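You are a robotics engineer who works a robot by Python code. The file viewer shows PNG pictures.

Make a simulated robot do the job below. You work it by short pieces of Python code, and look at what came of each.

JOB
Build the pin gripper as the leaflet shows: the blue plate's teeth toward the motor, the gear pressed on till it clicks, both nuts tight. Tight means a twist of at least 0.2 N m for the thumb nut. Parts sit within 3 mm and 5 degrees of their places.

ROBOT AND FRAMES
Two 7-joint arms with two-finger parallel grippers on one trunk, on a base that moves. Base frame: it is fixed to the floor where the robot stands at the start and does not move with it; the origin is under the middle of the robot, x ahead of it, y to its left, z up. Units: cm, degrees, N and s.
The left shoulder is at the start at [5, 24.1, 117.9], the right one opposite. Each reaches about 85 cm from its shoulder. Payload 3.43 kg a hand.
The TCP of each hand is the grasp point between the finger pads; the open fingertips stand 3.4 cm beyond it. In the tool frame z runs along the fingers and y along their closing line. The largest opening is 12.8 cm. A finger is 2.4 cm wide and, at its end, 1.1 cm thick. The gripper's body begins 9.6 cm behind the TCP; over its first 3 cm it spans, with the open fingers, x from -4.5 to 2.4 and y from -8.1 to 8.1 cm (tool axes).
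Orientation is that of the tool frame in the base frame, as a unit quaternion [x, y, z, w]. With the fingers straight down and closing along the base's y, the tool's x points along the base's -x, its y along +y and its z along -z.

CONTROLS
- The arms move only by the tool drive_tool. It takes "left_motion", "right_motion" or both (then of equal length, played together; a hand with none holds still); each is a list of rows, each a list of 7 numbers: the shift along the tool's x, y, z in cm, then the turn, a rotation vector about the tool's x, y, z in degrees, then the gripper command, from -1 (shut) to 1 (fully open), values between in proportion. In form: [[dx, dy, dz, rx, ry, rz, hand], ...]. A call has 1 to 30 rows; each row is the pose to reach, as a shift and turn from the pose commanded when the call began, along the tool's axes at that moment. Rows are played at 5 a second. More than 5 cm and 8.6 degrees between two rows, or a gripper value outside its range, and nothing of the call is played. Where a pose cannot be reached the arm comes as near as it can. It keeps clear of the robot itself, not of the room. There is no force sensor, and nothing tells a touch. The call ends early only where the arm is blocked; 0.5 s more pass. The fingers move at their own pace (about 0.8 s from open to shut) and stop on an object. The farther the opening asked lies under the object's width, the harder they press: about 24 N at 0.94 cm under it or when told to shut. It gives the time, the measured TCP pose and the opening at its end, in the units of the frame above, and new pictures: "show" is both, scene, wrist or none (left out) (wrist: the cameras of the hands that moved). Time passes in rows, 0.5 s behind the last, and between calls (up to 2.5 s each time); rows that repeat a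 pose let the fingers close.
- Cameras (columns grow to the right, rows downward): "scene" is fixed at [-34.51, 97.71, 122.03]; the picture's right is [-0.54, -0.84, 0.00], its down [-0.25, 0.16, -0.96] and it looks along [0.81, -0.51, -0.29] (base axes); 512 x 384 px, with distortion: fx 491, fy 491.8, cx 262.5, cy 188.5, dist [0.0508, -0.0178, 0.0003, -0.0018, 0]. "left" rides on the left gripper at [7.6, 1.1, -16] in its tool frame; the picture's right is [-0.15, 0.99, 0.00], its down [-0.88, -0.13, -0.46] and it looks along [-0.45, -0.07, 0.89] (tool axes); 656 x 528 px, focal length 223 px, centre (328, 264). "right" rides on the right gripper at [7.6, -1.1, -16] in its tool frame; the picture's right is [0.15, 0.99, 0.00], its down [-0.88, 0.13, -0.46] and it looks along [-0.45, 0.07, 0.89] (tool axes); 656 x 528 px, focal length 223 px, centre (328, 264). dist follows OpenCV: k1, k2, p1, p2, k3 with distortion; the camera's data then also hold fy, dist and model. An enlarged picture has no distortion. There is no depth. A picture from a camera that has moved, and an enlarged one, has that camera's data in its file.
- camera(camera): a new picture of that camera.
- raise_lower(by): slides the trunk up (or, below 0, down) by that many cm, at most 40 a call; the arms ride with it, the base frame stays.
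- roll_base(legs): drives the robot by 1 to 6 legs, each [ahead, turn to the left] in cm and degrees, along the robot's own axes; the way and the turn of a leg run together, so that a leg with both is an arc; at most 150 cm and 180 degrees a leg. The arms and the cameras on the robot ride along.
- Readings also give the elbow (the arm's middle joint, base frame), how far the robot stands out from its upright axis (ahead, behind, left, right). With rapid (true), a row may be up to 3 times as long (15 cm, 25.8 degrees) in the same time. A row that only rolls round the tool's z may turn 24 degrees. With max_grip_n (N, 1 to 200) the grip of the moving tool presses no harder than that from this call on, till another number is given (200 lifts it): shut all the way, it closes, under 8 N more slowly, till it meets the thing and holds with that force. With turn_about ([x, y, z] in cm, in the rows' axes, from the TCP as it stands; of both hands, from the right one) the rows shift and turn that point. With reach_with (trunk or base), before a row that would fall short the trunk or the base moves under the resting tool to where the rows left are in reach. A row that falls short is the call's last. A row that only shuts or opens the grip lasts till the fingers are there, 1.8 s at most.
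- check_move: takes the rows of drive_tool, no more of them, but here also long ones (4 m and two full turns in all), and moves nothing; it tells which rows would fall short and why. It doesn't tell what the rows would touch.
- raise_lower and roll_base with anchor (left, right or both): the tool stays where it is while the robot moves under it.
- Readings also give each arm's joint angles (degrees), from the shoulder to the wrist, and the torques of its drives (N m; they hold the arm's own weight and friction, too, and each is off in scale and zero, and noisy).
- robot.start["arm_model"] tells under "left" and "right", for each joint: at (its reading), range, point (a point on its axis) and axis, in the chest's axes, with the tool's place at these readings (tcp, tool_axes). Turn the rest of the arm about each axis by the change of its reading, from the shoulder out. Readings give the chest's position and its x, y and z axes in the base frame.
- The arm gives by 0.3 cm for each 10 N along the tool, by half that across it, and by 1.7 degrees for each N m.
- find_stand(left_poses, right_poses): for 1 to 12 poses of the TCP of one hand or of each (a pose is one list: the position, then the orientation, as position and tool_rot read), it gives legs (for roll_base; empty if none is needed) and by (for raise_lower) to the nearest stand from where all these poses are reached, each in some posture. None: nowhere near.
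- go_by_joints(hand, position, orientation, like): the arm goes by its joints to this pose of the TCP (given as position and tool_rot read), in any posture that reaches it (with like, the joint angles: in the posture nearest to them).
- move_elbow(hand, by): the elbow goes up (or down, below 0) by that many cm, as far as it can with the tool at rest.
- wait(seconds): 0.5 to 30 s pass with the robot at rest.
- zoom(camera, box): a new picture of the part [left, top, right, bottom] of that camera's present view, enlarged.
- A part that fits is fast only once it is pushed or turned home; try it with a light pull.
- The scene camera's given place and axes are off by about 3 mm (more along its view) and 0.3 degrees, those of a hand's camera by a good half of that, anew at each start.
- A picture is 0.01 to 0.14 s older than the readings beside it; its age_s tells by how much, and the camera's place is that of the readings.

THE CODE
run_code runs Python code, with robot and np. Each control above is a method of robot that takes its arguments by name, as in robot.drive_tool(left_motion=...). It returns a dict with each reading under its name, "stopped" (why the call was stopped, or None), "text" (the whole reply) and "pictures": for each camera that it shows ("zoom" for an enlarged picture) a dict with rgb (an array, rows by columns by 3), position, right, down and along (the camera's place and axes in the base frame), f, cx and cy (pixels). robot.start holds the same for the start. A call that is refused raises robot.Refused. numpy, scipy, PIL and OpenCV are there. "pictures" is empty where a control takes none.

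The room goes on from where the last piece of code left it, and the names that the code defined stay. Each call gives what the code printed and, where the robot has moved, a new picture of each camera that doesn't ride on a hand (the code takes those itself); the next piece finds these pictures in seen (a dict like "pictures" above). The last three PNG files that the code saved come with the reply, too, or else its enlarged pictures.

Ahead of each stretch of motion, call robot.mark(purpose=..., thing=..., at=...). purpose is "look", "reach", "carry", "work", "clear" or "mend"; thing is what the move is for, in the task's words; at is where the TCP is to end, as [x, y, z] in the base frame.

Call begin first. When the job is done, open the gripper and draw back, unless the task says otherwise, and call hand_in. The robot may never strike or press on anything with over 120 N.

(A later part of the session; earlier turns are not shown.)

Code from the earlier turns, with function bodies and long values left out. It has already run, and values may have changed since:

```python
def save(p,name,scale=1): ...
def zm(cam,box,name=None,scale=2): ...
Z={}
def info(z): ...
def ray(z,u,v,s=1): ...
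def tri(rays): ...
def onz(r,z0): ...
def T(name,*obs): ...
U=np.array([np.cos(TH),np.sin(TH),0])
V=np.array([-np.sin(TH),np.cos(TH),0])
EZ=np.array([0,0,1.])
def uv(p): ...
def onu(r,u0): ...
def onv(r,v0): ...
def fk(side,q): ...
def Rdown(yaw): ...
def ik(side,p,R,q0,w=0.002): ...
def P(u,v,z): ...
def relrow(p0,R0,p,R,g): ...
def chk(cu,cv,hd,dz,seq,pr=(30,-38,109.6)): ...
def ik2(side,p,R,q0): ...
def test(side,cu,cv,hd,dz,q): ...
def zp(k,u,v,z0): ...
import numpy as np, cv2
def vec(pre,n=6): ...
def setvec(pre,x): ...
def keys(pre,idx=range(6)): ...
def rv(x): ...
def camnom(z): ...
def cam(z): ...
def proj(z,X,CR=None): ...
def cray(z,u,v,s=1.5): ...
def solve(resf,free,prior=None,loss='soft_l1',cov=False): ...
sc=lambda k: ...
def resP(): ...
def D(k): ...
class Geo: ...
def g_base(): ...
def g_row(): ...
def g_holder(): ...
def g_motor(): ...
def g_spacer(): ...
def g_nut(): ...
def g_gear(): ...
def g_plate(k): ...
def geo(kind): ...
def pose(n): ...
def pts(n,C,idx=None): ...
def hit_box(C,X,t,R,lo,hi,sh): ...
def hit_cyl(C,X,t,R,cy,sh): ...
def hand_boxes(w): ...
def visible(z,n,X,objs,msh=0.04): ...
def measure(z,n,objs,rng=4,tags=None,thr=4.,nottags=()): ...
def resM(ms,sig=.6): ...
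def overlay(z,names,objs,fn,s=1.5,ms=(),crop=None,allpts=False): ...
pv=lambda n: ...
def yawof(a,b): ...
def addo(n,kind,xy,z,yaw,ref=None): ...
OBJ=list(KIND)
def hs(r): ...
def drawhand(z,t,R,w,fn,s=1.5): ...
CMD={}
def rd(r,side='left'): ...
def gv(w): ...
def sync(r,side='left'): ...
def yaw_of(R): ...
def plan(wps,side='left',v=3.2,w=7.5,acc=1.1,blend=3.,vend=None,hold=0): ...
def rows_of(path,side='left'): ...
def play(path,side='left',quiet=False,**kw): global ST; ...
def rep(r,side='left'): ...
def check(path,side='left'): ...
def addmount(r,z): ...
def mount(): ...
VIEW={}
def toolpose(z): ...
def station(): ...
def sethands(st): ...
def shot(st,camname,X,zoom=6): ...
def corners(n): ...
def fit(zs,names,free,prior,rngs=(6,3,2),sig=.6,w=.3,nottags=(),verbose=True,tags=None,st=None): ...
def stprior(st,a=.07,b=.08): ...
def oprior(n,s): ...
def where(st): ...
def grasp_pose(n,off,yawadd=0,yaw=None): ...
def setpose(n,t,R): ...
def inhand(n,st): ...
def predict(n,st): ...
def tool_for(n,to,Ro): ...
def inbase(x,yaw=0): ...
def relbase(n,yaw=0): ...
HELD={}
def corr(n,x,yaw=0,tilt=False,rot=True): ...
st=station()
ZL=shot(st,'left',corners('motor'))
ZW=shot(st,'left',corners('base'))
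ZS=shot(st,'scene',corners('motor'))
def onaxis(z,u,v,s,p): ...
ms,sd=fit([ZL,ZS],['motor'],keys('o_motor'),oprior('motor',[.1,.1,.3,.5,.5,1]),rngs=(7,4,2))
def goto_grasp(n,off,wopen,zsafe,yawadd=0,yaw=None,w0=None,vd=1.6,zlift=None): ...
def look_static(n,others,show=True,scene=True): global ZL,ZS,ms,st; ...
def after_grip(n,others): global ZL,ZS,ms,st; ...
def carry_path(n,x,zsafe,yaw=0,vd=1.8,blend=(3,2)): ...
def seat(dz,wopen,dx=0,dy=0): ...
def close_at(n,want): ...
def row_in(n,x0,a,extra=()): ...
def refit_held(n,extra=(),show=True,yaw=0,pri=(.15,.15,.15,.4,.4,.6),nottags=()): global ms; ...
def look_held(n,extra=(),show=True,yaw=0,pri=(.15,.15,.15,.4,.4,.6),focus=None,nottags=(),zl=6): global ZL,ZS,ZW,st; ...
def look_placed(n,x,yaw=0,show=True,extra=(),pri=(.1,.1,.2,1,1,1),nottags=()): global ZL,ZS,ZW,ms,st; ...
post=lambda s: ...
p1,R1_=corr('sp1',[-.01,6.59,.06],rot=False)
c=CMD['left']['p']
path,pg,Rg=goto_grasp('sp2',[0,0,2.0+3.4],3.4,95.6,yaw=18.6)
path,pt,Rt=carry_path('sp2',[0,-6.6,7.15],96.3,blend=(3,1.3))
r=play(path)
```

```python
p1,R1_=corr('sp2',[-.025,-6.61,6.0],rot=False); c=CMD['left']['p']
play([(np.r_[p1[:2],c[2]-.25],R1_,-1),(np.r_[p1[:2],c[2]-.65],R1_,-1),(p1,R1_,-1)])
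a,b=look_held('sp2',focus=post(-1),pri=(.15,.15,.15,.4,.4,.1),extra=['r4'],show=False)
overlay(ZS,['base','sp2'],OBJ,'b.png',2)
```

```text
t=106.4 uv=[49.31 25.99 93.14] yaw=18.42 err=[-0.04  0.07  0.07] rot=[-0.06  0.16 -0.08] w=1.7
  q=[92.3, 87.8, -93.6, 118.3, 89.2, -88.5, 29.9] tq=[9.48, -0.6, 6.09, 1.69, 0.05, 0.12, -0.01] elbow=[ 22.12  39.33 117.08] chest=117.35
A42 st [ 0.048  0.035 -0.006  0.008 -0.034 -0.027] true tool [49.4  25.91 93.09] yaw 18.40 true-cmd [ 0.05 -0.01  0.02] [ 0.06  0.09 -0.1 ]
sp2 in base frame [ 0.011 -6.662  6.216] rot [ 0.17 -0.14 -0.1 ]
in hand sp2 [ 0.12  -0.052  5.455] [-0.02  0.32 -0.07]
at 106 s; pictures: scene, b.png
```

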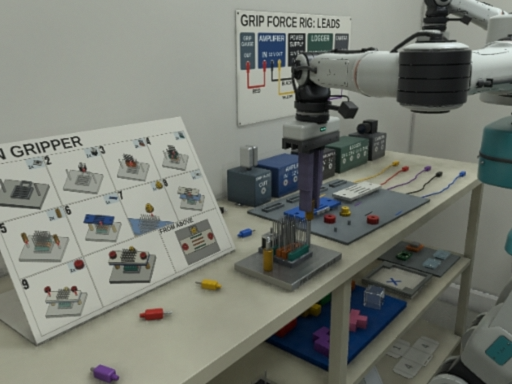

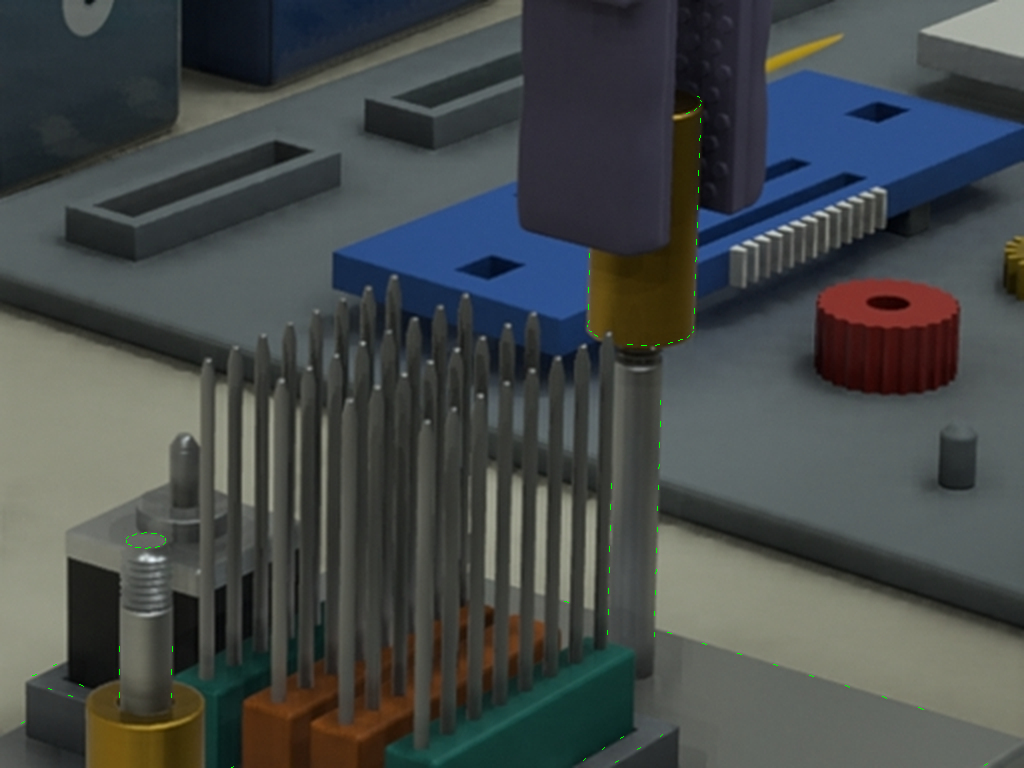

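```python
p1,R1_=corr('sp2',[0,-6.615,.14],rot=False); c=CMD['left']['p']
path=plan([(np.r_[p1[:2],c[2]-.6],R1_,-1),(p1,R1_,-1)],v=1.0,acc=.4,blend=0,hold=1)
r=play(path+[(p1,R1_,gv(2.9))])
look_placed('sp2',[0,-6.6,.03],extra=['r4'],pri=(.1,.1,.2,.5,.5,.1))
ZS2=shot(st,'scene',corners('blue')); overlay(ZS2,['blue'],OBJ,'c.png',2)
```

```text
t=109.1 uv=[49.4  26.01 87.08] yaw=18.42 err=[0.05 0.05 0.08] rot=[-0.17  0.14 -0.08] w=2.91
  q=[84.9, 86.7, -97.8, 116.8, 83.6, -78.3, 30.2] tq=[10.27, 0.4, 6.06, 1.88, 0.1, 0.0, -0.01] elbow=[ 22.73  39.46 116.59] chest=117.35
A43 st [ 0.101  0.11  -0.076  0.014 -0.009 -0.012] true tool [49.38 26.01 87.  ] yaw 18.40 true-cmd [0.03 0.04 0.  ] [-0.05  0.09 -0.09]
   left  sp2    n= 61 med=0.72 in=0.61
   scene sp2    n= 28 med=0.46 in=0.79
sp2 in base frame [-0.03  -6.575  0.081] rot [-0.06  0.2   0.  ]
at 109 s; pictures: scene, a.png, b.png, c.png
```

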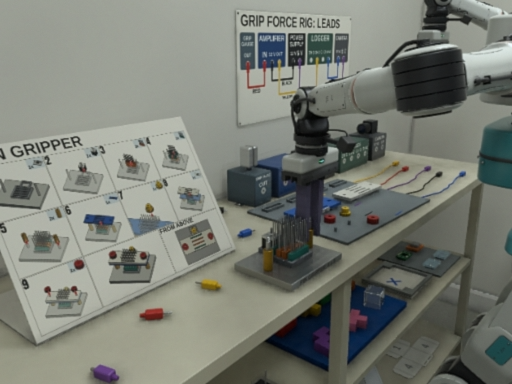

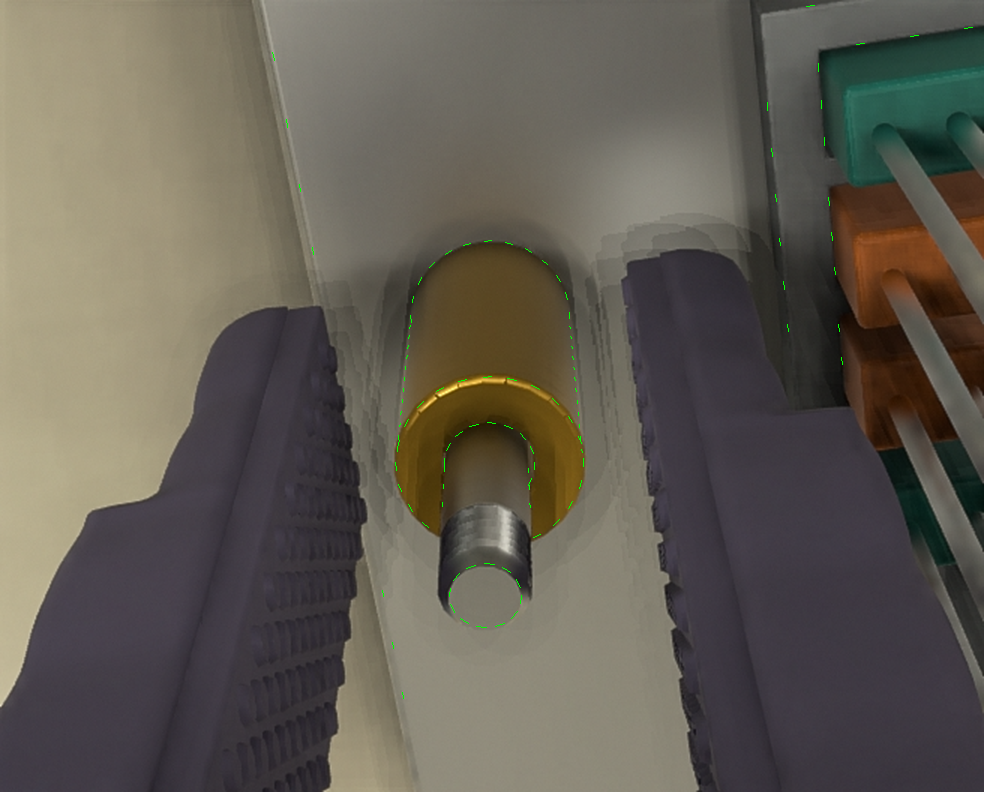

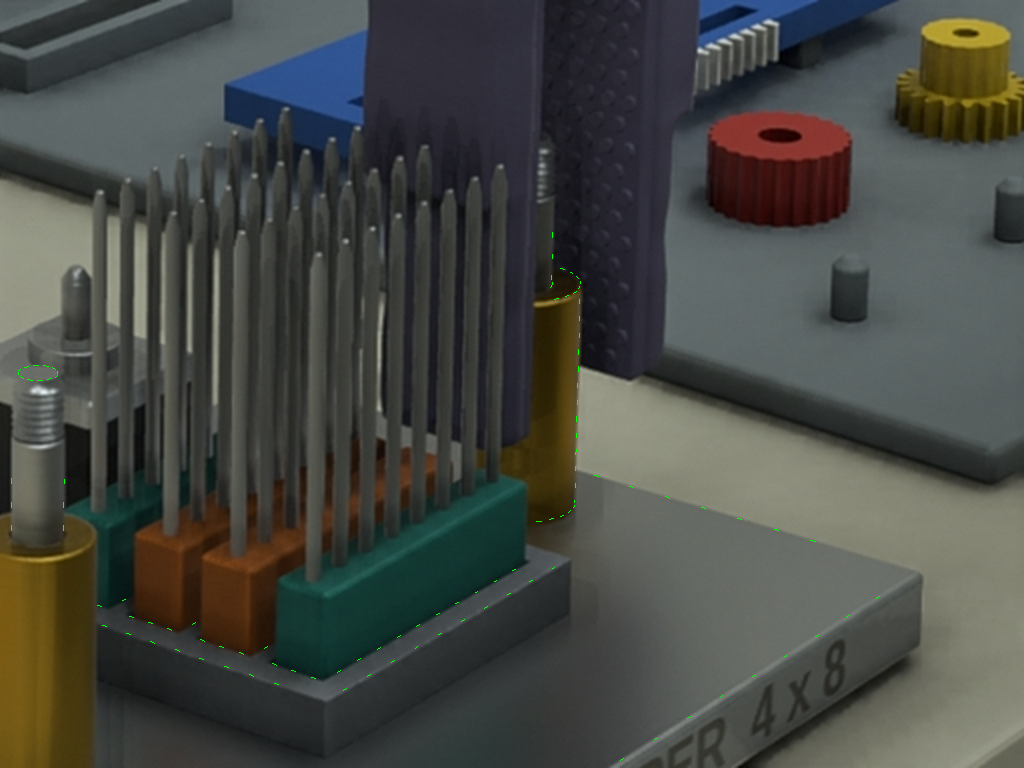

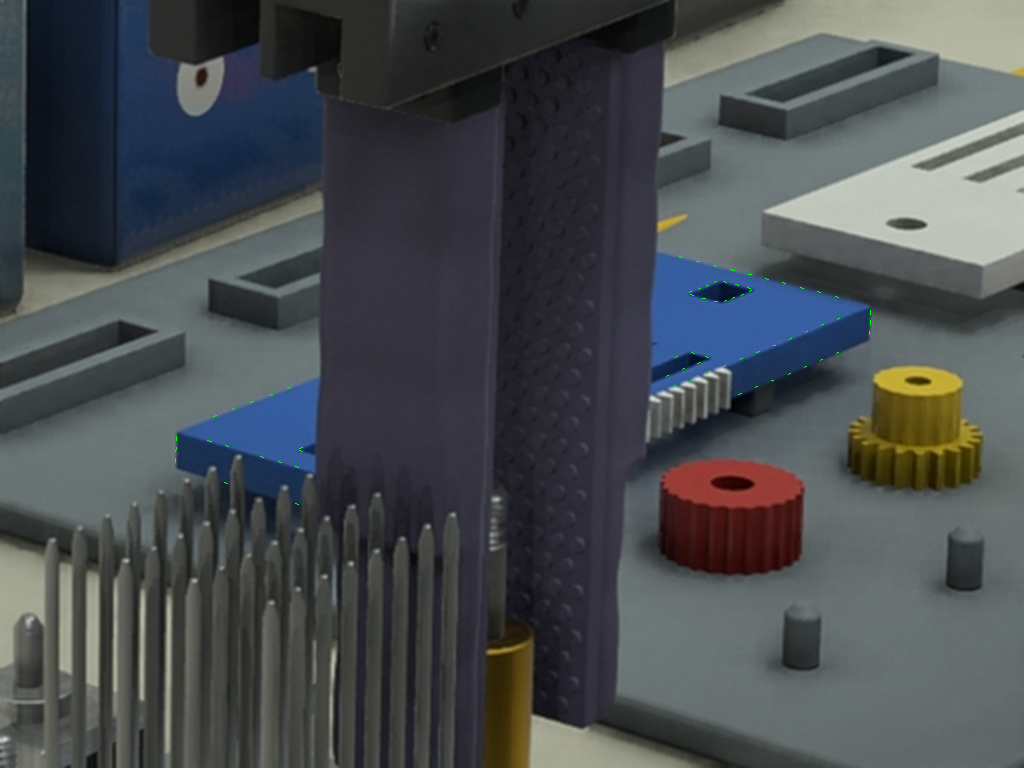

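```python
tb,Rb=pose('blue')
def loc(n,p): t,R=pose(n); return np.round(R.T@(p-t),2)
for u,v in [(752,417),(775,409),(731,409)]: print('blue support bottom',loc('blue',onz(cray(ZS2,u,v,2),80.62)))
for u,v in [(283,334),(300,328),(268,330),(447,262),(462,256)]: print('white support bottom',loc('white',onz(cray(Z['S_motor'],u,v,2),80.62)))
z=VIEW['A35'][-1]
for u,v in [(166,177),(190,175)]: print('hand view',loc('blue',onz(cray(z,u,v,1),80.62)))
for u,v in [(495,156),(513,154)]: print('hand view',loc('blue',onz(cray(z,u,v,1),80.62)))
for u,v in [(400,562),(573,548)]: print('rack',loc('blue',onz(cray(Z['L2_parts'],u,v),tb[2]+.78)))
BIAS=.05*U+.02*V-.1*EZ
pg,Rg=grasp_pose('blue',[0,4.05,3.4-.1],yawadd=90); pg=pg-BIAS; c=CMD['left']
path=plan([([c['p'][0],c['p'][1],94.5],c['R'],c['g']),([pg[0],pg[1],90.5],Rg,gv(7.4)),(pg,Rg,gv(7.4))],v=[3,4.2,1.5],w=8.2,acc=.9,blend=[2,2],hold=1)
check(path); print([ (uv(p).tolist(),round(yaw_of(R)),round((g+1)*6.4,1)) for p,R,g in path])
```

```text
blue support bottom [ 2.56  4.22 -0.84]
blue support bottom [ 2.62  4.96 -0.84]
blue support bottom [ 1.94  4.34 -0.84]
white support bottom [-2.37  4.8  -0.84]
white support bottom [-2.44  4.   -0.84]
white support bottom [-1.86  4.77 -0.84]
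white support bottom [-2.28 -4.35 -0.84]
white support bottom [-2.31 -5.18 -0.84]
hand view [ 2.59  4.77 -0.84]
hand view [ 2.61  4.08 -0.84]
hand view [ 2.58 -4.5  -0.84]
hand view [ 2.61 -5.   -0.84]
rack [3.16 2.43 0.78]
rack [ 3.18 -2.63  0.78]
22 rows; every row is in reach
[([49.34, 25.96, 87.44], 18, 2.9), ([49.34, 25.96, 88.79], 18, 2.9), ([49.34, 25.96, 91.03], 18, 2.9), ([49.53, 25.58, 93.87], 18, 2.9), ([50.15, 24.29, 94.22], 12, 3.2), ([51.15, 22.23, 93.88], 4, 3.6), ([52.17, 20.13, 93.53], -4, 4.0), ([53.19, 18.03, 93.18], -12, 4.4), ([54.2, 15.93, 92.83], -21, 4.8), ([55.22, 13.84, 92.47], -29, 5.2), ([56.23, 11.74, 92.12], -37, 5.6), ([57.25, 9.64, 91.77], -45, 6.0), ([58.27, 7.54, 91.42], -53, 6.4), ([59.26, 5.48, 91.08], -61, 6.7), ([60.08, 3.79, 90.8], -68, 7.1), ([60.58, 2.76, 90.38], -73, 7.3), ([60.86, 2.18, 89.57], -75, 7.4), ([60.95, 2.01, 88.1], -75, 7.4), ([60.95, 2.01, 86.6], -75, 7.4), ([60.95, 2.01, 85.3], -75, 7.4), ([60.95, 2.01, 84.86], -75, 7.4), ([60.95, 2.01, 84.86], -75, 7.4)]
at 109 s; pictures: scene
```

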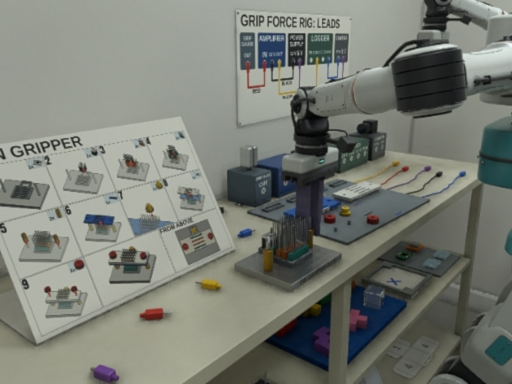

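```python
pg,Rg=grasp_pose('blue',[0,4.05,3.4-.25],yawadd=90); pg=pg-BIAS; c=CMD['left']
path=plan([([c['p'][0],c['p'][1],94.8],c['R'],c['g']),([pg[0],pg[1],90.5],Rg,gv(7.0)),(pg,Rg,gv(7.0))],v=[3,4.2,1.3],w=8.2,acc=.8,blend=[2,2],hold=1)
robot.mark(purpose='reach',thing='blue plate',at=[float(a) for a in pg])
r=play(path)
look_static('blue',['n2','h1','h2'])
```

```text
t=114.2 uv=[60.95  1.97 84.65] yaw=-74.89 err=[ 0.01 -0.04 -0.06] rot=[ 0.09 -0.07  0.08] w=7.01
  q=[85.3, 38.8, -99.9, 98.1, 84.4, -77.8, -33.7] tq=[19.56, 0.16, 6.46, 1.65, -0.01, 0.15, -0.04] elbow=[ 44.19  26.18 114.87] chest=117.11
   left  blue   n=184 med=0.24 in=0.90
   left  n2     n=106 med=0.57 in=0.80
   left  h1     n= 20 med=0.12 in=1.00
   left  h2     n= 35 med=0.24 in=1.00
   left  blue   n=  6 med=0.79 in=0.50
   left  n2     n= 56 med=1.17 in=0.39
A44 st [ 0.068 -0.137 -0.055 -0.061 -0.026 -0.004] true tool [60.94  1.86 84.58] yaw -74.93 true-cmd [-0.   -0.15 -0.13] [-0.1  -0.06  0.04]
part in finger frame [4.225 0.042 3.113] yaw diff -269.96
at 114 s; pictures: scene, a.png, b.png
```

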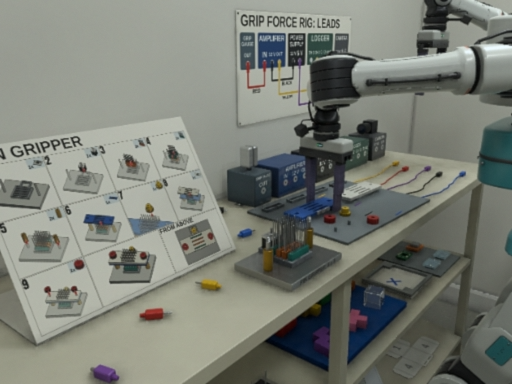

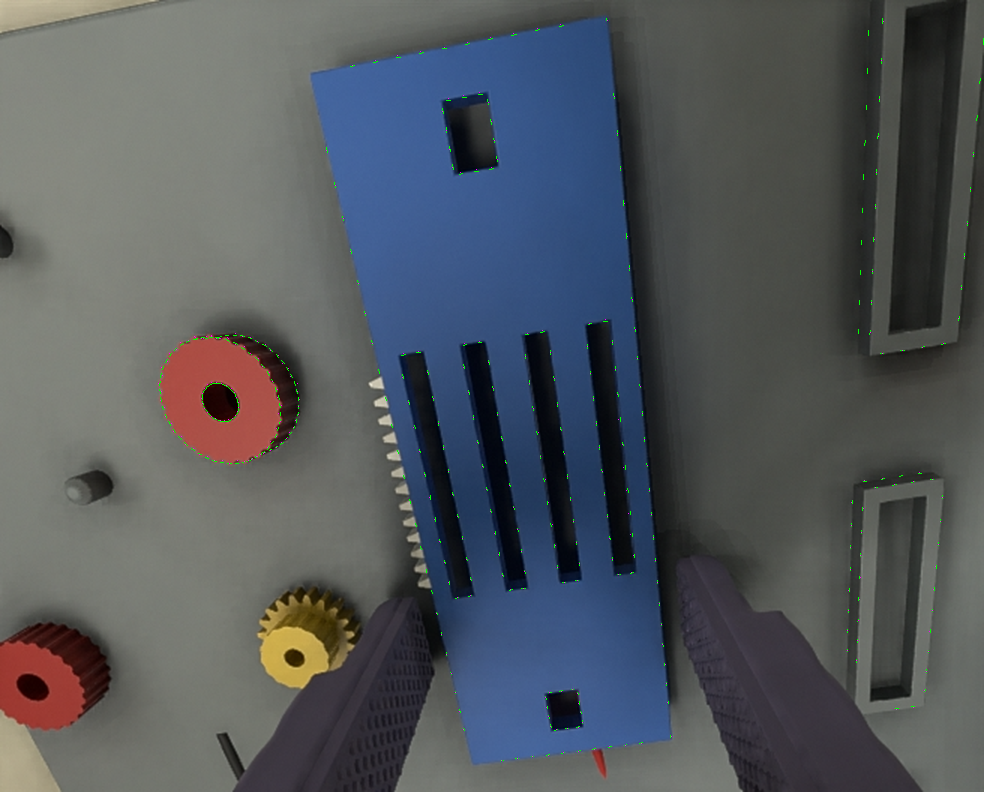

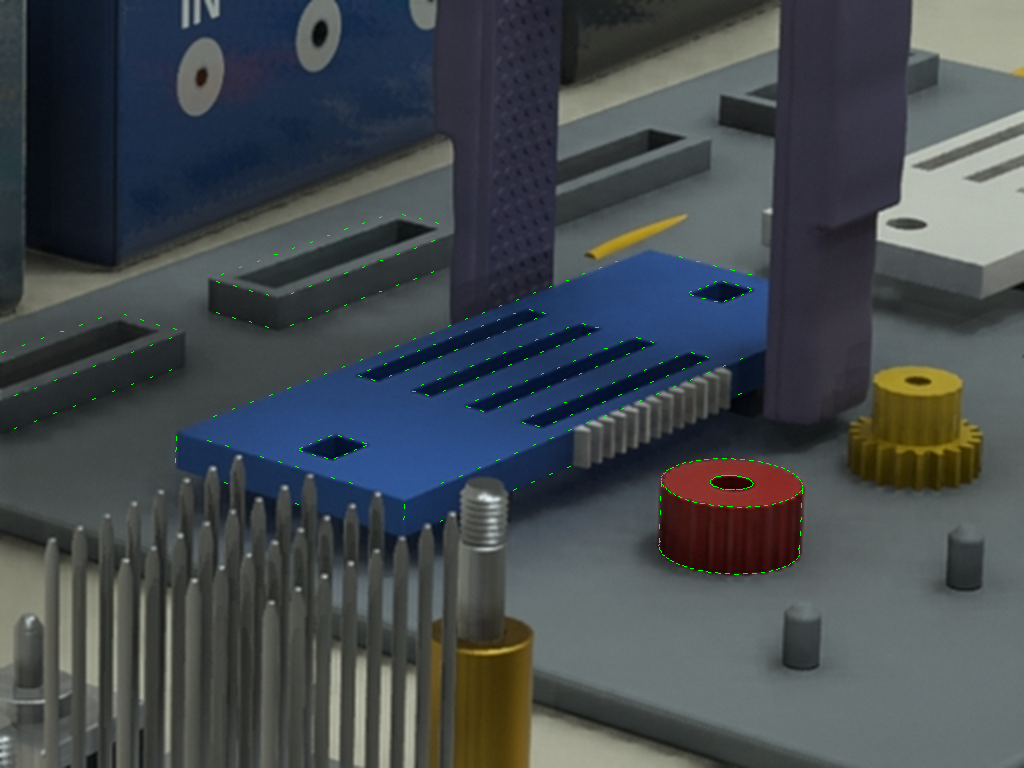

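```python
c=CMD['left']; r=play([(c['p'],c['R'],-1.)])
after_grip('blue',['n2','h1','h2'])
assert 5.4<r['left_gripper_width']<5.9
BIAS=.08*U+.05*V-.1*EZ
to,Ro=inbase([0,0,8.9]); pt,Rt=tool_for('blue',to,Ro); pt=pt-BIAS; c=CMD['left']; y0=yaw_of(c['R']); y1=yaw_of(Rt); print(y0,y1,uv(pt))
def Ryaw(R,d): return rv([0,0,d])@R
zs=95.0
path=plan([(c['p']+[0,0,2.5],c['R'],-1),(np.r_[c['p'][:2]+.08*(pt-c['p'])[:2],zs-.5],Ryaw(c['R'],30),-1),(np.r_[pt[:2],zs],Rt,-1),(pt,Rt,-1)],v=[2.6,3.2,4,1.2],w=8.45,acc=1.1,blend=[1,3,.7],hold=1)
check(path)
for p,R,g in path:
    o=p+R@HELD['blue'][0]; print(uv(p),round(yaw_of(R)),uv(o))
```

```text
t=115.4 uv=[60.96  1.98 84.64] yaw=-74.89 err=[ 0.01 -0.03 -0.07] rot=[ 0.09 -0.07  0.08] w=5.69
  q=[85.3, 38.8, -99.9, 98.1, 84.3, -77.8, -33.6] tq=[19.85, -0.23, 6.26, 1.85, 0.15, 0.1, -0.06] elbow=[ 44.19  26.18 114.87] chest=117.11
A45 st [ 0.056 -0.13  -0.036 -0.052 -0.027  0.011] true tool [60.94  1.88 84.58] yaw -74.91 true-cmd [-0.   -0.13 -0.12] [-0.05 -0.1   0.06]
   left  blue   n=173 med=0.29 in=0.98
   scene blue   n=165 med=0.08 in=1.00
[61.16  6.19 81.46] [  55.987   25.375   81.463    0.039   -0.009 -165.106]
in hand blue [ 4.319 -0.054  3.113] [ 0.1  -0.04 90.2 ]
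-74.97052120178445 108.76502325397252 [49.18 36.8  93.53]
28 rows; left hand would fall short: row 25, 26, 27, 28 (row 25: joint 7 at its end (1 is at the shoulder); short by 0.5 cm and 88.0 degrees; another posture of the arm reaches the last pose; with reach_with the robot looks for a place from which the rows are in reach)
[60.95  2.01 85.24] -75 [61.16  6.32 82.13]
[60.93  2.05 86.86] -75 [61.15  6.36 83.75]
[60.79  2.47 88.42] -70 [60.63  6.79 85.31]
[60.54  3.2  90.33] -62 [59.79  7.45 87.22]
[60.27  4.   92.33] -54 [58.91  8.1  89.21]
[59.88  5.17 93.76] -45 [57.94  9.02 90.65]
[59.42  6.52 94.41] -37 [56.94 10.06 91.29]
[58.86  8.19 94.55] -29 [55.89 11.32 91.44]
[58.27  9.93 94.58] -20 [54.87 12.6  91.47]
[57.68 11.67 94.61] -12 [53.93 13.82 91.5 ]
[57.09 13.41 94.63] -4 [53.07 14.99 91.52]
[56.5  15.15 94.66] 5 [52.29 16.13 91.55]
[55.91 16.9  94.69] 13 [51.6  17.25 91.58]
[55.32 18.64 94.72] 22 [51.01 18.37 91.61]
[54.73 20.38 94.74] 30 [50.51 19.48 91.63]
[54.14 22.12 94.77] 38 [50.09 20.62 91.66]
[53.55 23.86 94.8 ] 47 [49.76 21.79 91.69]
[52.96 25.6  94.83] 55 [49.52 23.   91.71]
[52.38 27.35 94.85] 63 [49.34 24.27 91.74]
[51.79 29.09 94.88] 72 [49.23 25.6  91.77]
[51.2  30.83 94.91] 80 [49.18 27.01 91.79]
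[50.61 32.57 94.93] 88 [49.17 28.5  91.82]
[50.02 34.3  94.96] 97 [49.19 30.06 91.85]
[49.55 35.69 94.98] 103 [49.21 31.38 91.87]
[49.27 36.52 94.91] 108 [49.26 32.2  91.79]
[49.18 36.8  94.07] 109 [49.24 32.48 90.96]
[49.18 36.8  93.53] 109 [49.24 32.48 90.42]
[49.18 36.8  93.53] 109 [49.24 32.48 90.42]
at 115 s; pictures: scene, 355_zoom.png, 356_zoom.png, 357_zoom.png
```

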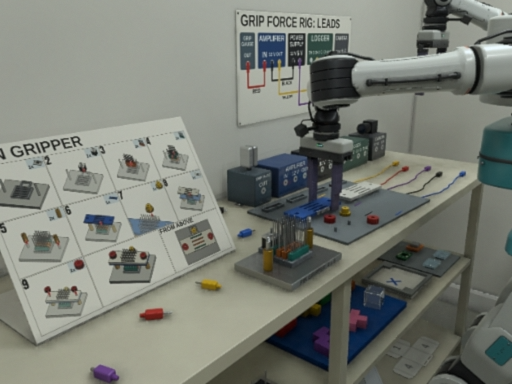

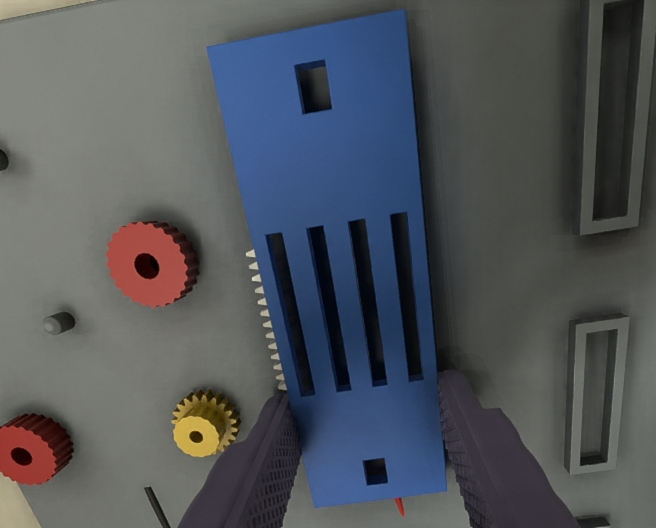

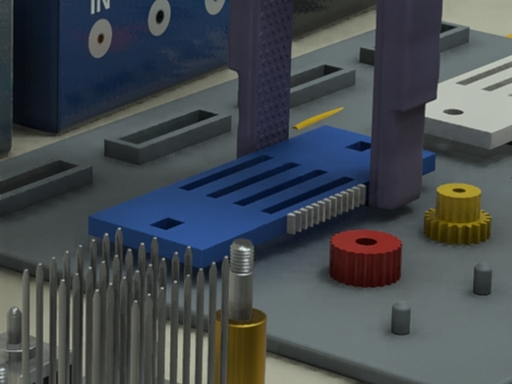

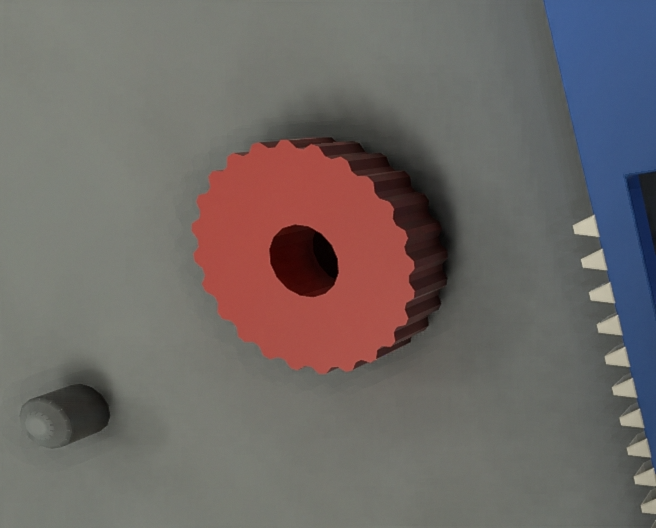

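```python
def rows_of(path,side='left'):
    c=CMD[side]; out=[]; prev=np.zeros(3)
    for p,R,g in path:
        row=np.array(relrow(c['p'],c['R'],p,R,g)); w=row[3:6]; n=np.linalg.norm(w)
        if n>1e-6:
            cands=[w*(n+360*k)/n for k in(-2,-1,0,1)]; w=min(cands,key=lambda x:np.linalg.norm(x-prev))
        row[3:6]=w; prev=w; out.append([float(a) for a in row])
    return out
check(path); print(np.round(rows_of(path)[-6:],1))
```

```text
28 rows; every row is in reach
[[  31.5  -12.9  -10.3   -0.1    0.1 -171.7   -1. ]
 [  32.9  -13.5  -10.3   -0.1    0.1 -178.4   -1. ]
 [  33.7  -13.8  -10.2   -0.1    0.1 -182.8   -1. ]
 [  34.   -13.9   -9.4   -0.1    0.1 -183.7   -1. ]
 [  34.   -13.9   -8.8   -0.1    0.1 -183.7   -1. ]
 [  34.   -13.9   -8.8   -0.1    0.1 -183.7   -1. ]]
at 115 s; pictures: scene
```

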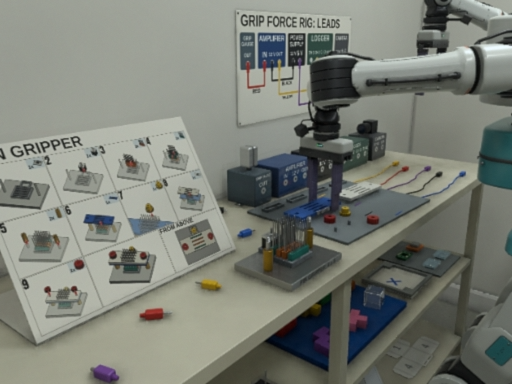

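```python
robot.mark(purpose='carry',thing='blue plate',at=[float(a) for a in pt-[0,0,4.85]])
r=play(path)
a,b=look_held('blue',pri=(.2,.2,.3,1.5,1,1))
```

```text
t=121.4 uv=[49.17 36.88 93.55] yaw=108.71 err=[-0.01  0.09  0.02] rot=[-0.04  0.06 -0.05] w=5.69
  q=[89.2, 93.3, -89.5, 102.3, 90.0, -89.9, 98.6] tq=[8.34, -0.62, 6.47, 1.46, 0.07, 0.14, 0.0] elbow=[ 19.14  39.49 117.28] chest=117.35
   left  base   n= 21 med=0.20 in=1.00
   left  base   n= 21 med=0.18 in=1.00
A46 st [-0.092 -0.025  0.025 -0.019  0.06  -0.001] true tool [49.16 36.91 93.56] yaw 108.63 true-cmd [-0.01  0.11  0.03] [-0.08  0.08 -0.14]
   left  blue   n=173 med=0.37 in=0.84
   scene blue   n=145 med=0.24 in=1.00
blue in base frame [-0.118  0.041  8.973] rot [-0.1  -0.12 -0.06]
in hand blue [ 4.333 -0.044  3.169] [ 0.32 -0.17 90.13]
at 121 s; pictures: scene, a.png, b.png
```

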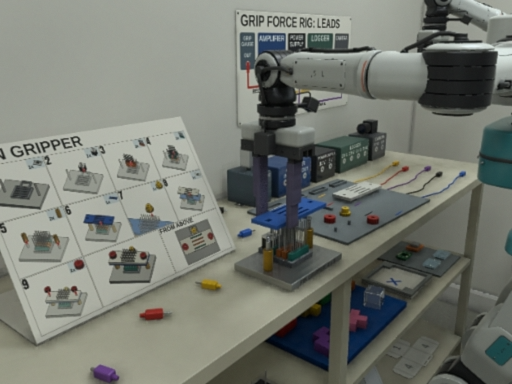

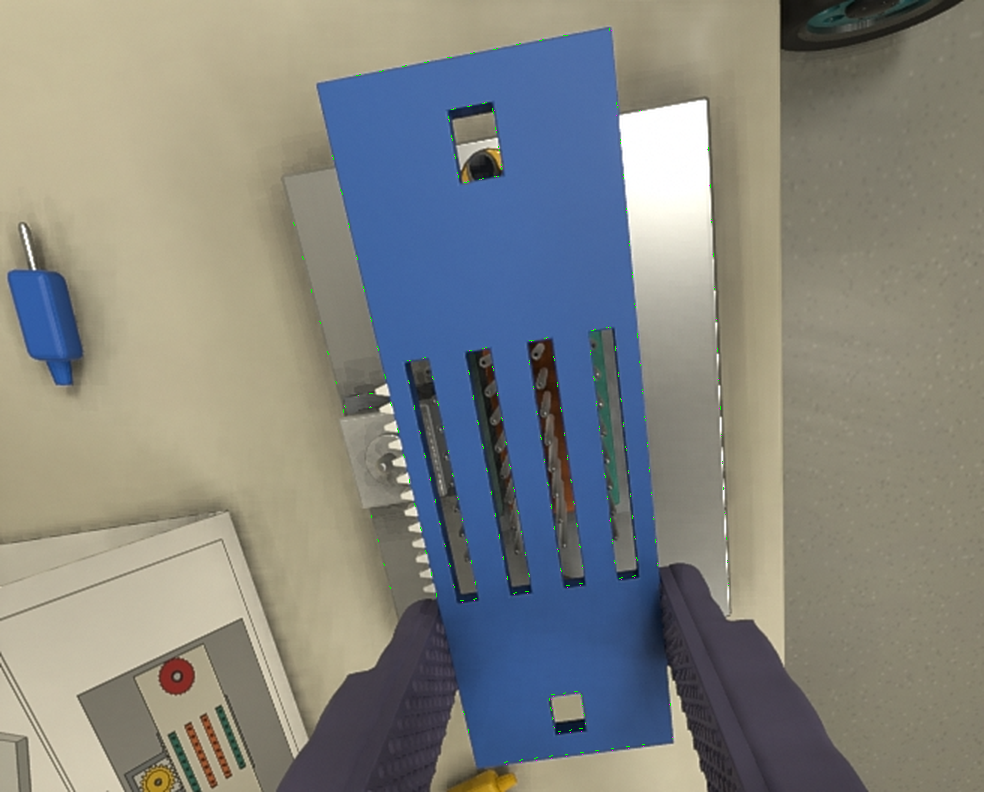

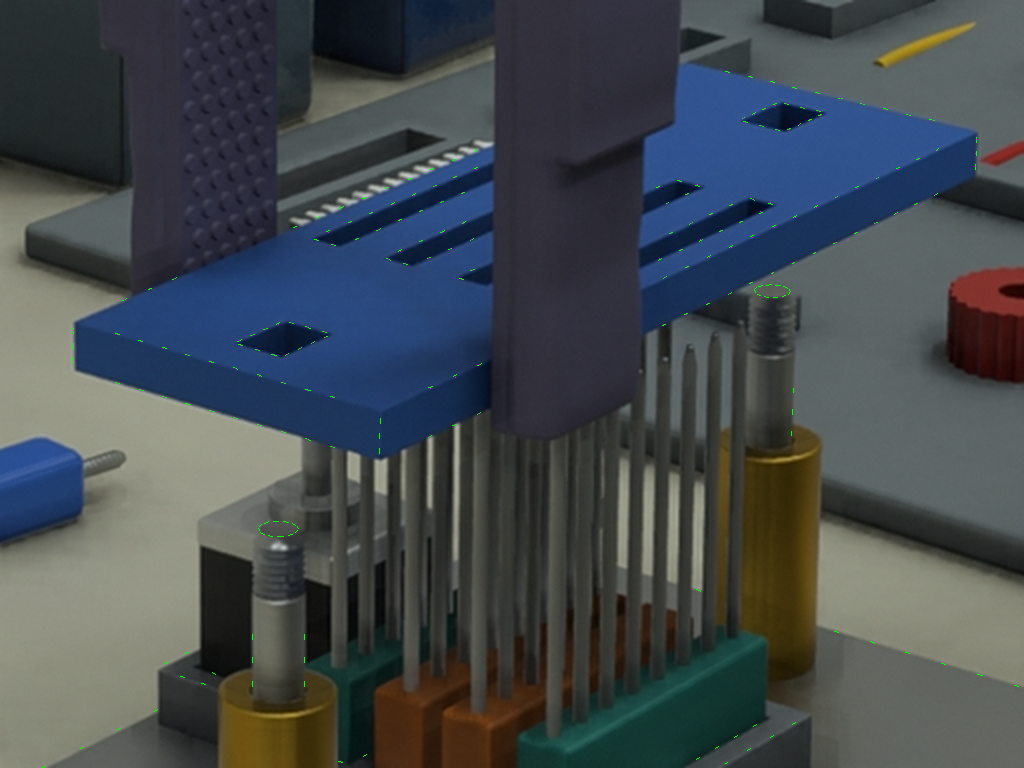

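```python
def joint_fit(n,extra=(),yaw=0,pri=(.2,.2,.3,1.5,1,1),verbose=True,more=()):
    global ms
    pr={**stprior(st),**oprior(n,pri)}
    for rng in(3,2):
        sethands(st)
        ms=[m for z,nn in [(ZL,n),(ZS,n)]+[(z,k) for z in(ZL,ZW)+tuple(more) for k in ['base']+list(extra)] for m in [measure(z,nn,OBJ,rng,nottags=('posttop',))] if m]
        sd=solve(lambda:resM(ms),list(pr),pr,w=.3)
    if verbose:
        for m in ms:
            r=resM([m],1.); print(f"   {m['z']['cam']:5s} {m['n']:6s} n={len(r):3d} med={np.median(np.abs(r)):.2f} in={np.mean(np.abs(r)<1):.2f}")
        print('sd',np.array([sd[k] for k in keys('o_'+n)]))
    where(st); inhand(n,st); return relbase(n,yaw)
a,b=joint_fit('blue')
zc=shot(st,'left',inbase([0,0,8])[0]); overlay(zc,['r1','r2','r3','r4'],['base'],'a.png',allpts=False)
```

```text
left  blue   n=173 med=0.16 in=0.97
   scene blue   n=145 med=0.23 in=1.00
   left  base   n= 21 med=0.27 in=0.95
   left  base   n= 21 med=0.26 in=0.95
sd [0.021 0.019 0.011 0.072 0.218 0.109]
A46 st [-0.108 -0.026 -0.051 -0.029  0.06   0.007] true tool [49.15 36.91 93.48] yaw 108.64 true-cmd [-0.03  0.11 -0.05] [-0.09  0.08 -0.13]
in hand blue [ 4.321 -0.043  3.086] [ 0.26 -0.14 90.15]
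blue in base frame [-0.137  0.055  8.98 ] rot [-0.1  -0.06 -0.08]
at 121 s; pictures: a.png
```

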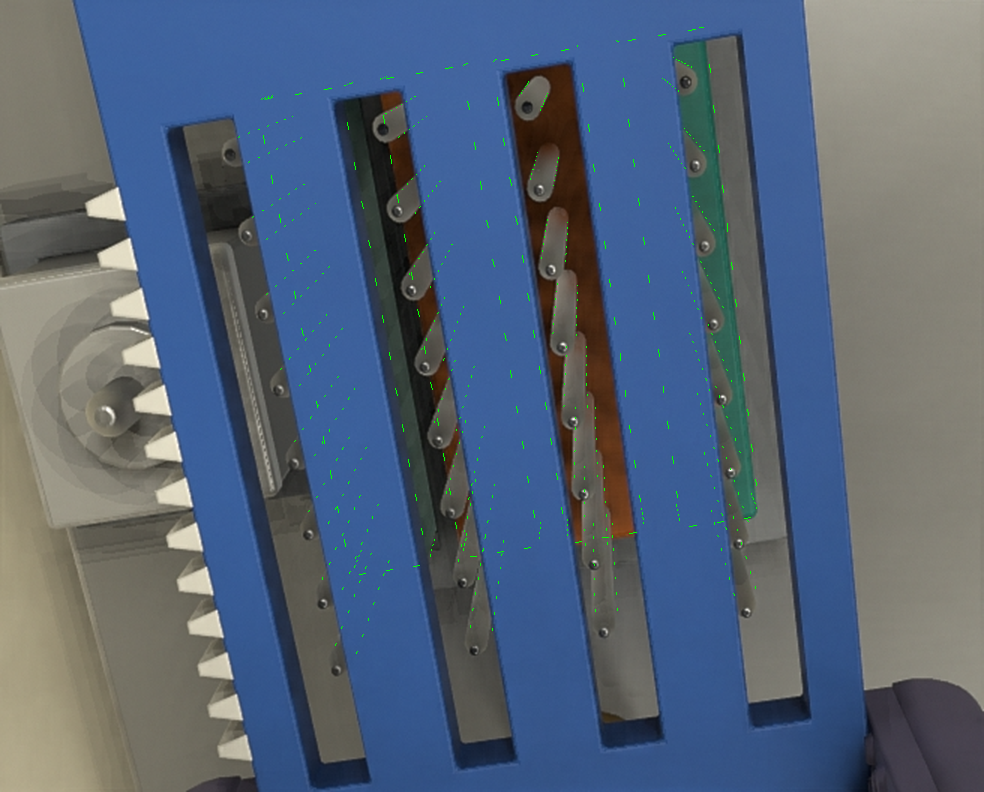

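```python
p1,R1_=corr('blue',[-.015,0,7.05],rot=False); c=CMD['left']['p']
play([(np.r_[p1[:2],c[2]-.35],R1_,-1),(np.r_[p1[:2],c[2]-.8],R1_,-1),(np.r_[p1[:2],c[2]-1.25],R1_,-1),(np.r_[p1[:2],c[2]-1.65],R1_,-1),(p1,R1_,-1)])
a,b=look_held('blue',pri=(.2,.2,.3,1.5,1,1),show=False)
a,b=joint_fit('blue')
overlay(ZL,['base','blue'],OBJ,'a.png'); overlay(ZS,['base','blue'],OBJ,'b.png',2)
```

```text
t=122.7 uv=[49.23 36.62 91.61] yaw=108.71 err=[-0.07 -0.12  0.01] rot=[-0.04  0.06 -0.05] w=5.69
  q=[87.1, 92.9, -91.1, 102.1, 89.4, -86.2, 98.9] tq=[8.83, 0.18, 6.59, 1.56, 0.12, 0.13, -0.05] elbow=[ 19.67  39.1  117.04] chest=117.35
A47 st [-0.01   0.043 -0.007  0.02   0.002 -0.02 ] true tool [49.26 36.77 91.45] yaw 108.74 true-cmd [-0.04  0.02 -0.15] [-0.2   0.1  -0.03]
blue in base frame [-0.017 -0.09   6.973] rot [-0.08 -0.03 -0.02]
in hand blue [ 4.319 -0.045  3.074] [ 0.18 -0.24 90.2 ]
   left  blue   n=173 med=0.13 in=0.99
   scene blue   n=132 med=0.24 in=1.00
   left  base   n= 26 med=0.31 in=1.00
   left  base   n= 26 med=0.38 in=0.88
sd [0.018 0.016 0.011 0.073 0.242 0.105]
A47 st [-0.008  0.047  0.     0.021  0.004 -0.028] true tool [49.26 36.77 91.46] yaw 108.73 true-cmd [-0.04  0.03 -0.14] [-0.2   0.1  -0.04]
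in hand blue [ 4.32  -0.045  3.08 ] [ 0.2  -0.26 90.19]
blue in base frame [-0.015 -0.087  6.973] rot [-0.08 -0.05 -0.03]
at 123 s; pictures: scene, a.png, b.png
```

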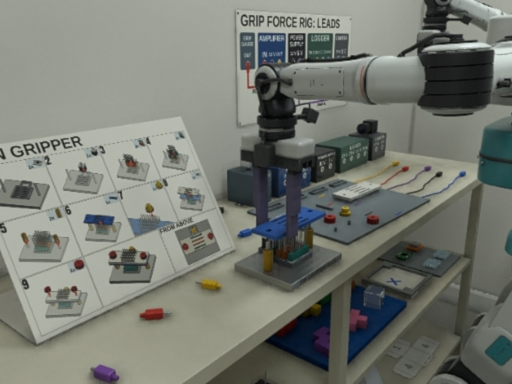

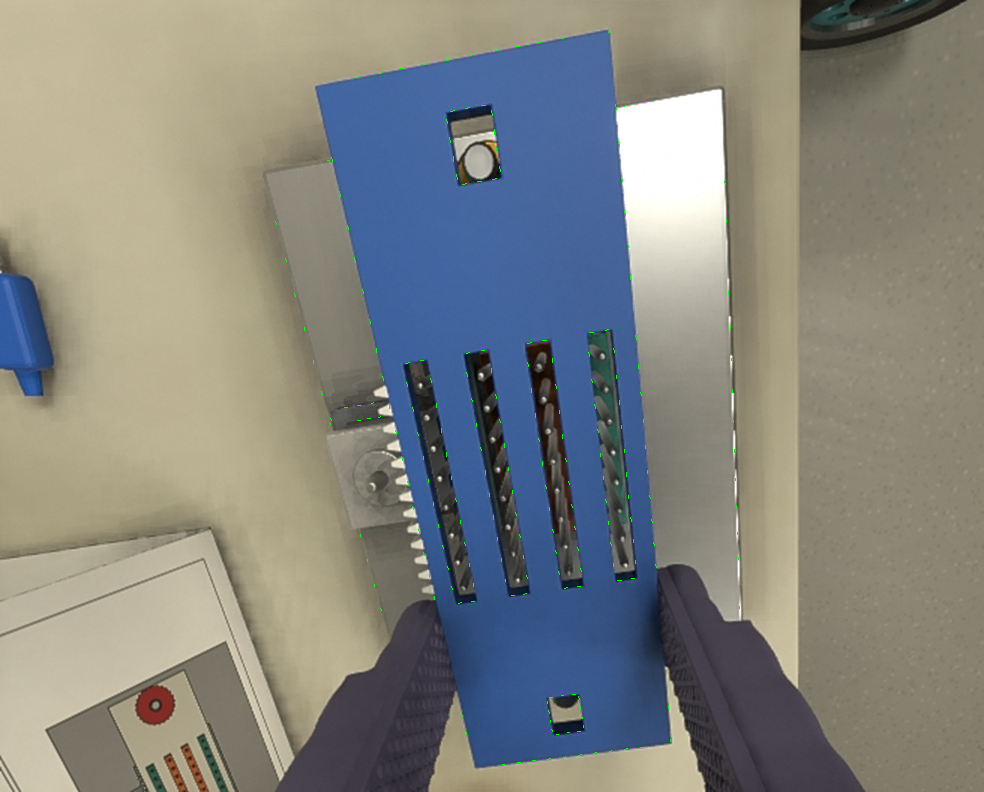

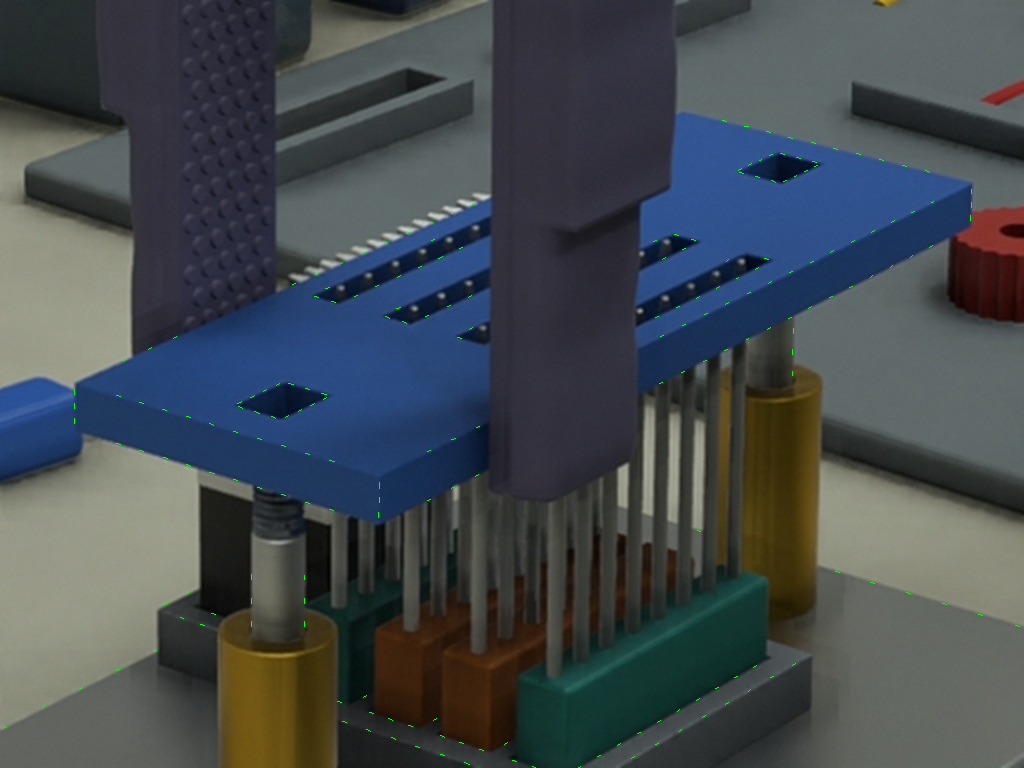

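```python
p1,R1_=corr('blue',[-.005,-.01,5.9],rot=False); c=CMD['left']['p']
play([(np.r_[p1[:2],c[2]-.25],R1_,-1),(np.r_[p1[:2],c[2]-.65],R1_,-1),(p1,R1_,-1)])
a,b=look_held('blue',pri=(.2,.2,.3,1.5,1,1),show=False)
overlay(ZL,['base','blue'],OBJ,'a.png'); overlay(ZS,['base','blue'],OBJ,'b.png',2)
```

```text
t=123.8 uv=[49.19 36.81 90.53] yaw=108.71 err=[-0.12 -0.01  0.  ] rot=[-0.04  0.06 -0.05] w=5.69
  q=[85.9, 92.8, -91.9, 101.8, 89.0, -84.3, 98.7] tq=[8.54, 0.71, 6.52, 1.6, 0.07, 0.19, 0.02] elbow=[ 19.5   39.42 117.46] chest=117.35
A48 st [-0.117  0.02   0.03   0.008  0.067  0.008] true tool [49.29 36.9  90.49] yaw 108.63 true-cmd [-0.02  0.08 -0.04] [-0.14 -0.02 -0.13]
blue in base frame [0.017 0.035 5.946] rot [-0.1  -0.16 -0.08]
in hand blue [ 4.325 -0.051  3.132] [ 0.21 -0.22 90.15]
at 124 s; pictures: scene, a.png, b.png
```

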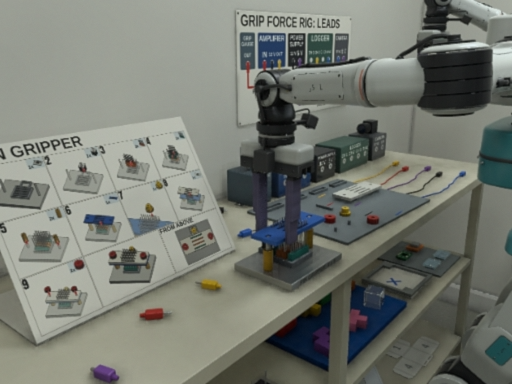

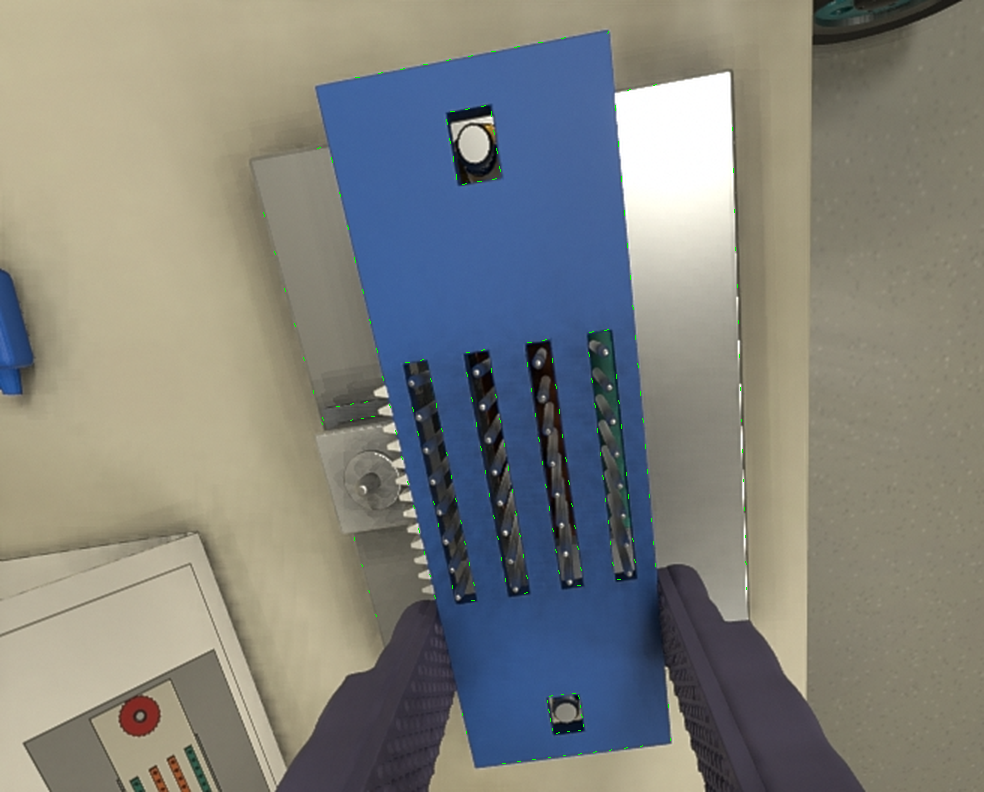

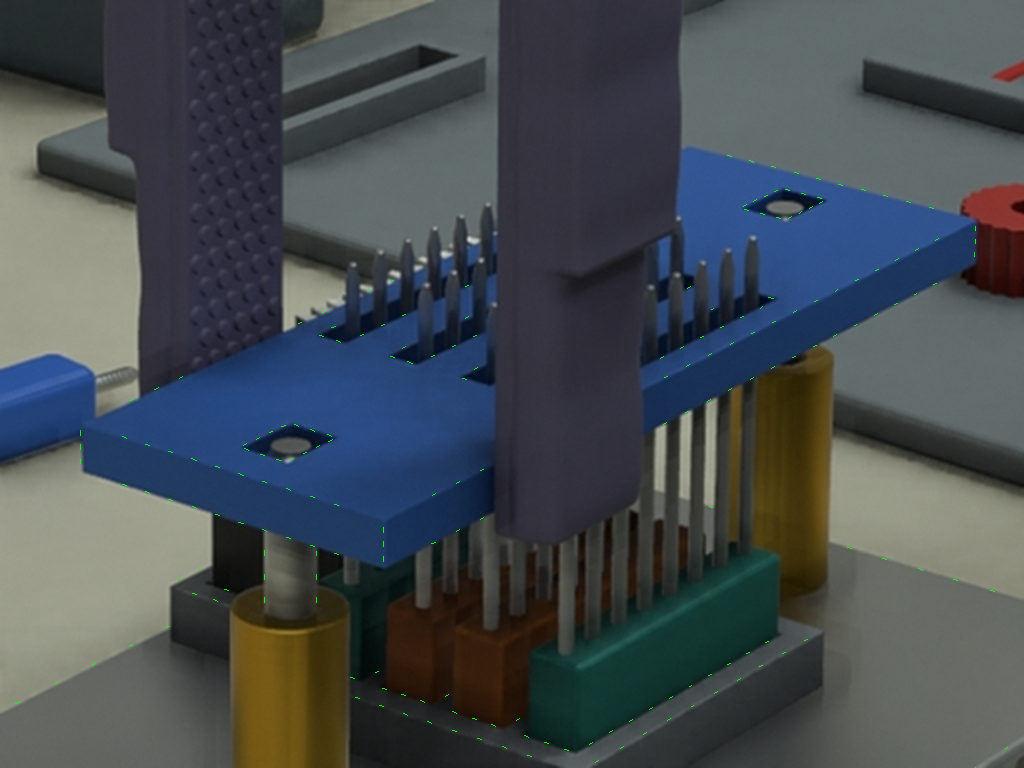

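```python
p1,R1_=corr('blue',[0,.01,4.04],rot=False); c=CMD['left']['p']
path=plan([(p1,R1_,-1)],v=.6,acc=.3,hold=1)
r=play(path+[(p1,R1_,gv(7.2))])
look_placed('blue',[0,0,4.03],pri=(.1,.1,.2,.5,.5,.5)); a,b=joint_fit('blue',extra=['motor'],pri=(.1,.1,.2,.5,.5,.5))
ZR=shot(st,'left',inbase([3.6,0,4.8])[0]); overlay(ZR,['motor'],OBJ,'c.png')
```

```text
t=125.8 uv=[49.43 36.81 88.59] yaw=108.71 err=[ 0.14  0.01 -0.03] rot=[-0.04  0.06 -0.05] w=7.2
  q=[83.8, 92.3, -93.4, 101.2, 88.4, -80.7, 98.7] tq=[8.41, 0.42, 6.52, 1.55, 0.07, 0.08, 0.02] elbow=[ 19.71  39.23 117.07] chest=117.34
A49 st [-0.095  0.046 -0.022  0.017  0.046 -0.013] true tool [49.26 36.93 88.54] yaw 108.72 true-cmd [-0.03  0.13 -0.08] [-0.01 -0.03 -0.05]
   left  blue   n=144 med=0.51 in=0.83
   scene blue   n=112 med=0.18 in=1.00
blue in base frame [-0.002  0.05   4.036] rot [-0.07 -0.2  -0.05]
   left  blue   n=143 med=0.21 in=0.97
   scene blue   n=112 med=0.20 in=1.00
   left  base   n= 35 med=0.43 in=0.89
   left  motor  n= 53 med=0.58 in=0.85
   left  base   n= 35 med=0.45 in=0.86
   left  motor  n= 54 med=0.57 in=0.87
sd [0.013 0.012 0.011 0.087 0.235 0.101]
A49 st [-0.124  0.075 -0.091 -0.016  0.038  0.019] true tool [49.24 36.95 88.47] yaw 108.75 true-cmd [-0.05  0.16 -0.16] [-0.05 -0.04 -0.02]
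in hand blue [ 4.334 -0.05   3.002] [ 0.25 -0.21 90.19]
blue in base frame [-0.023  0.088  4.051] rot [-0.04 -0.23 -0.  ]
at 126 s; pictures: scene, a.png, b.png, c.png
```

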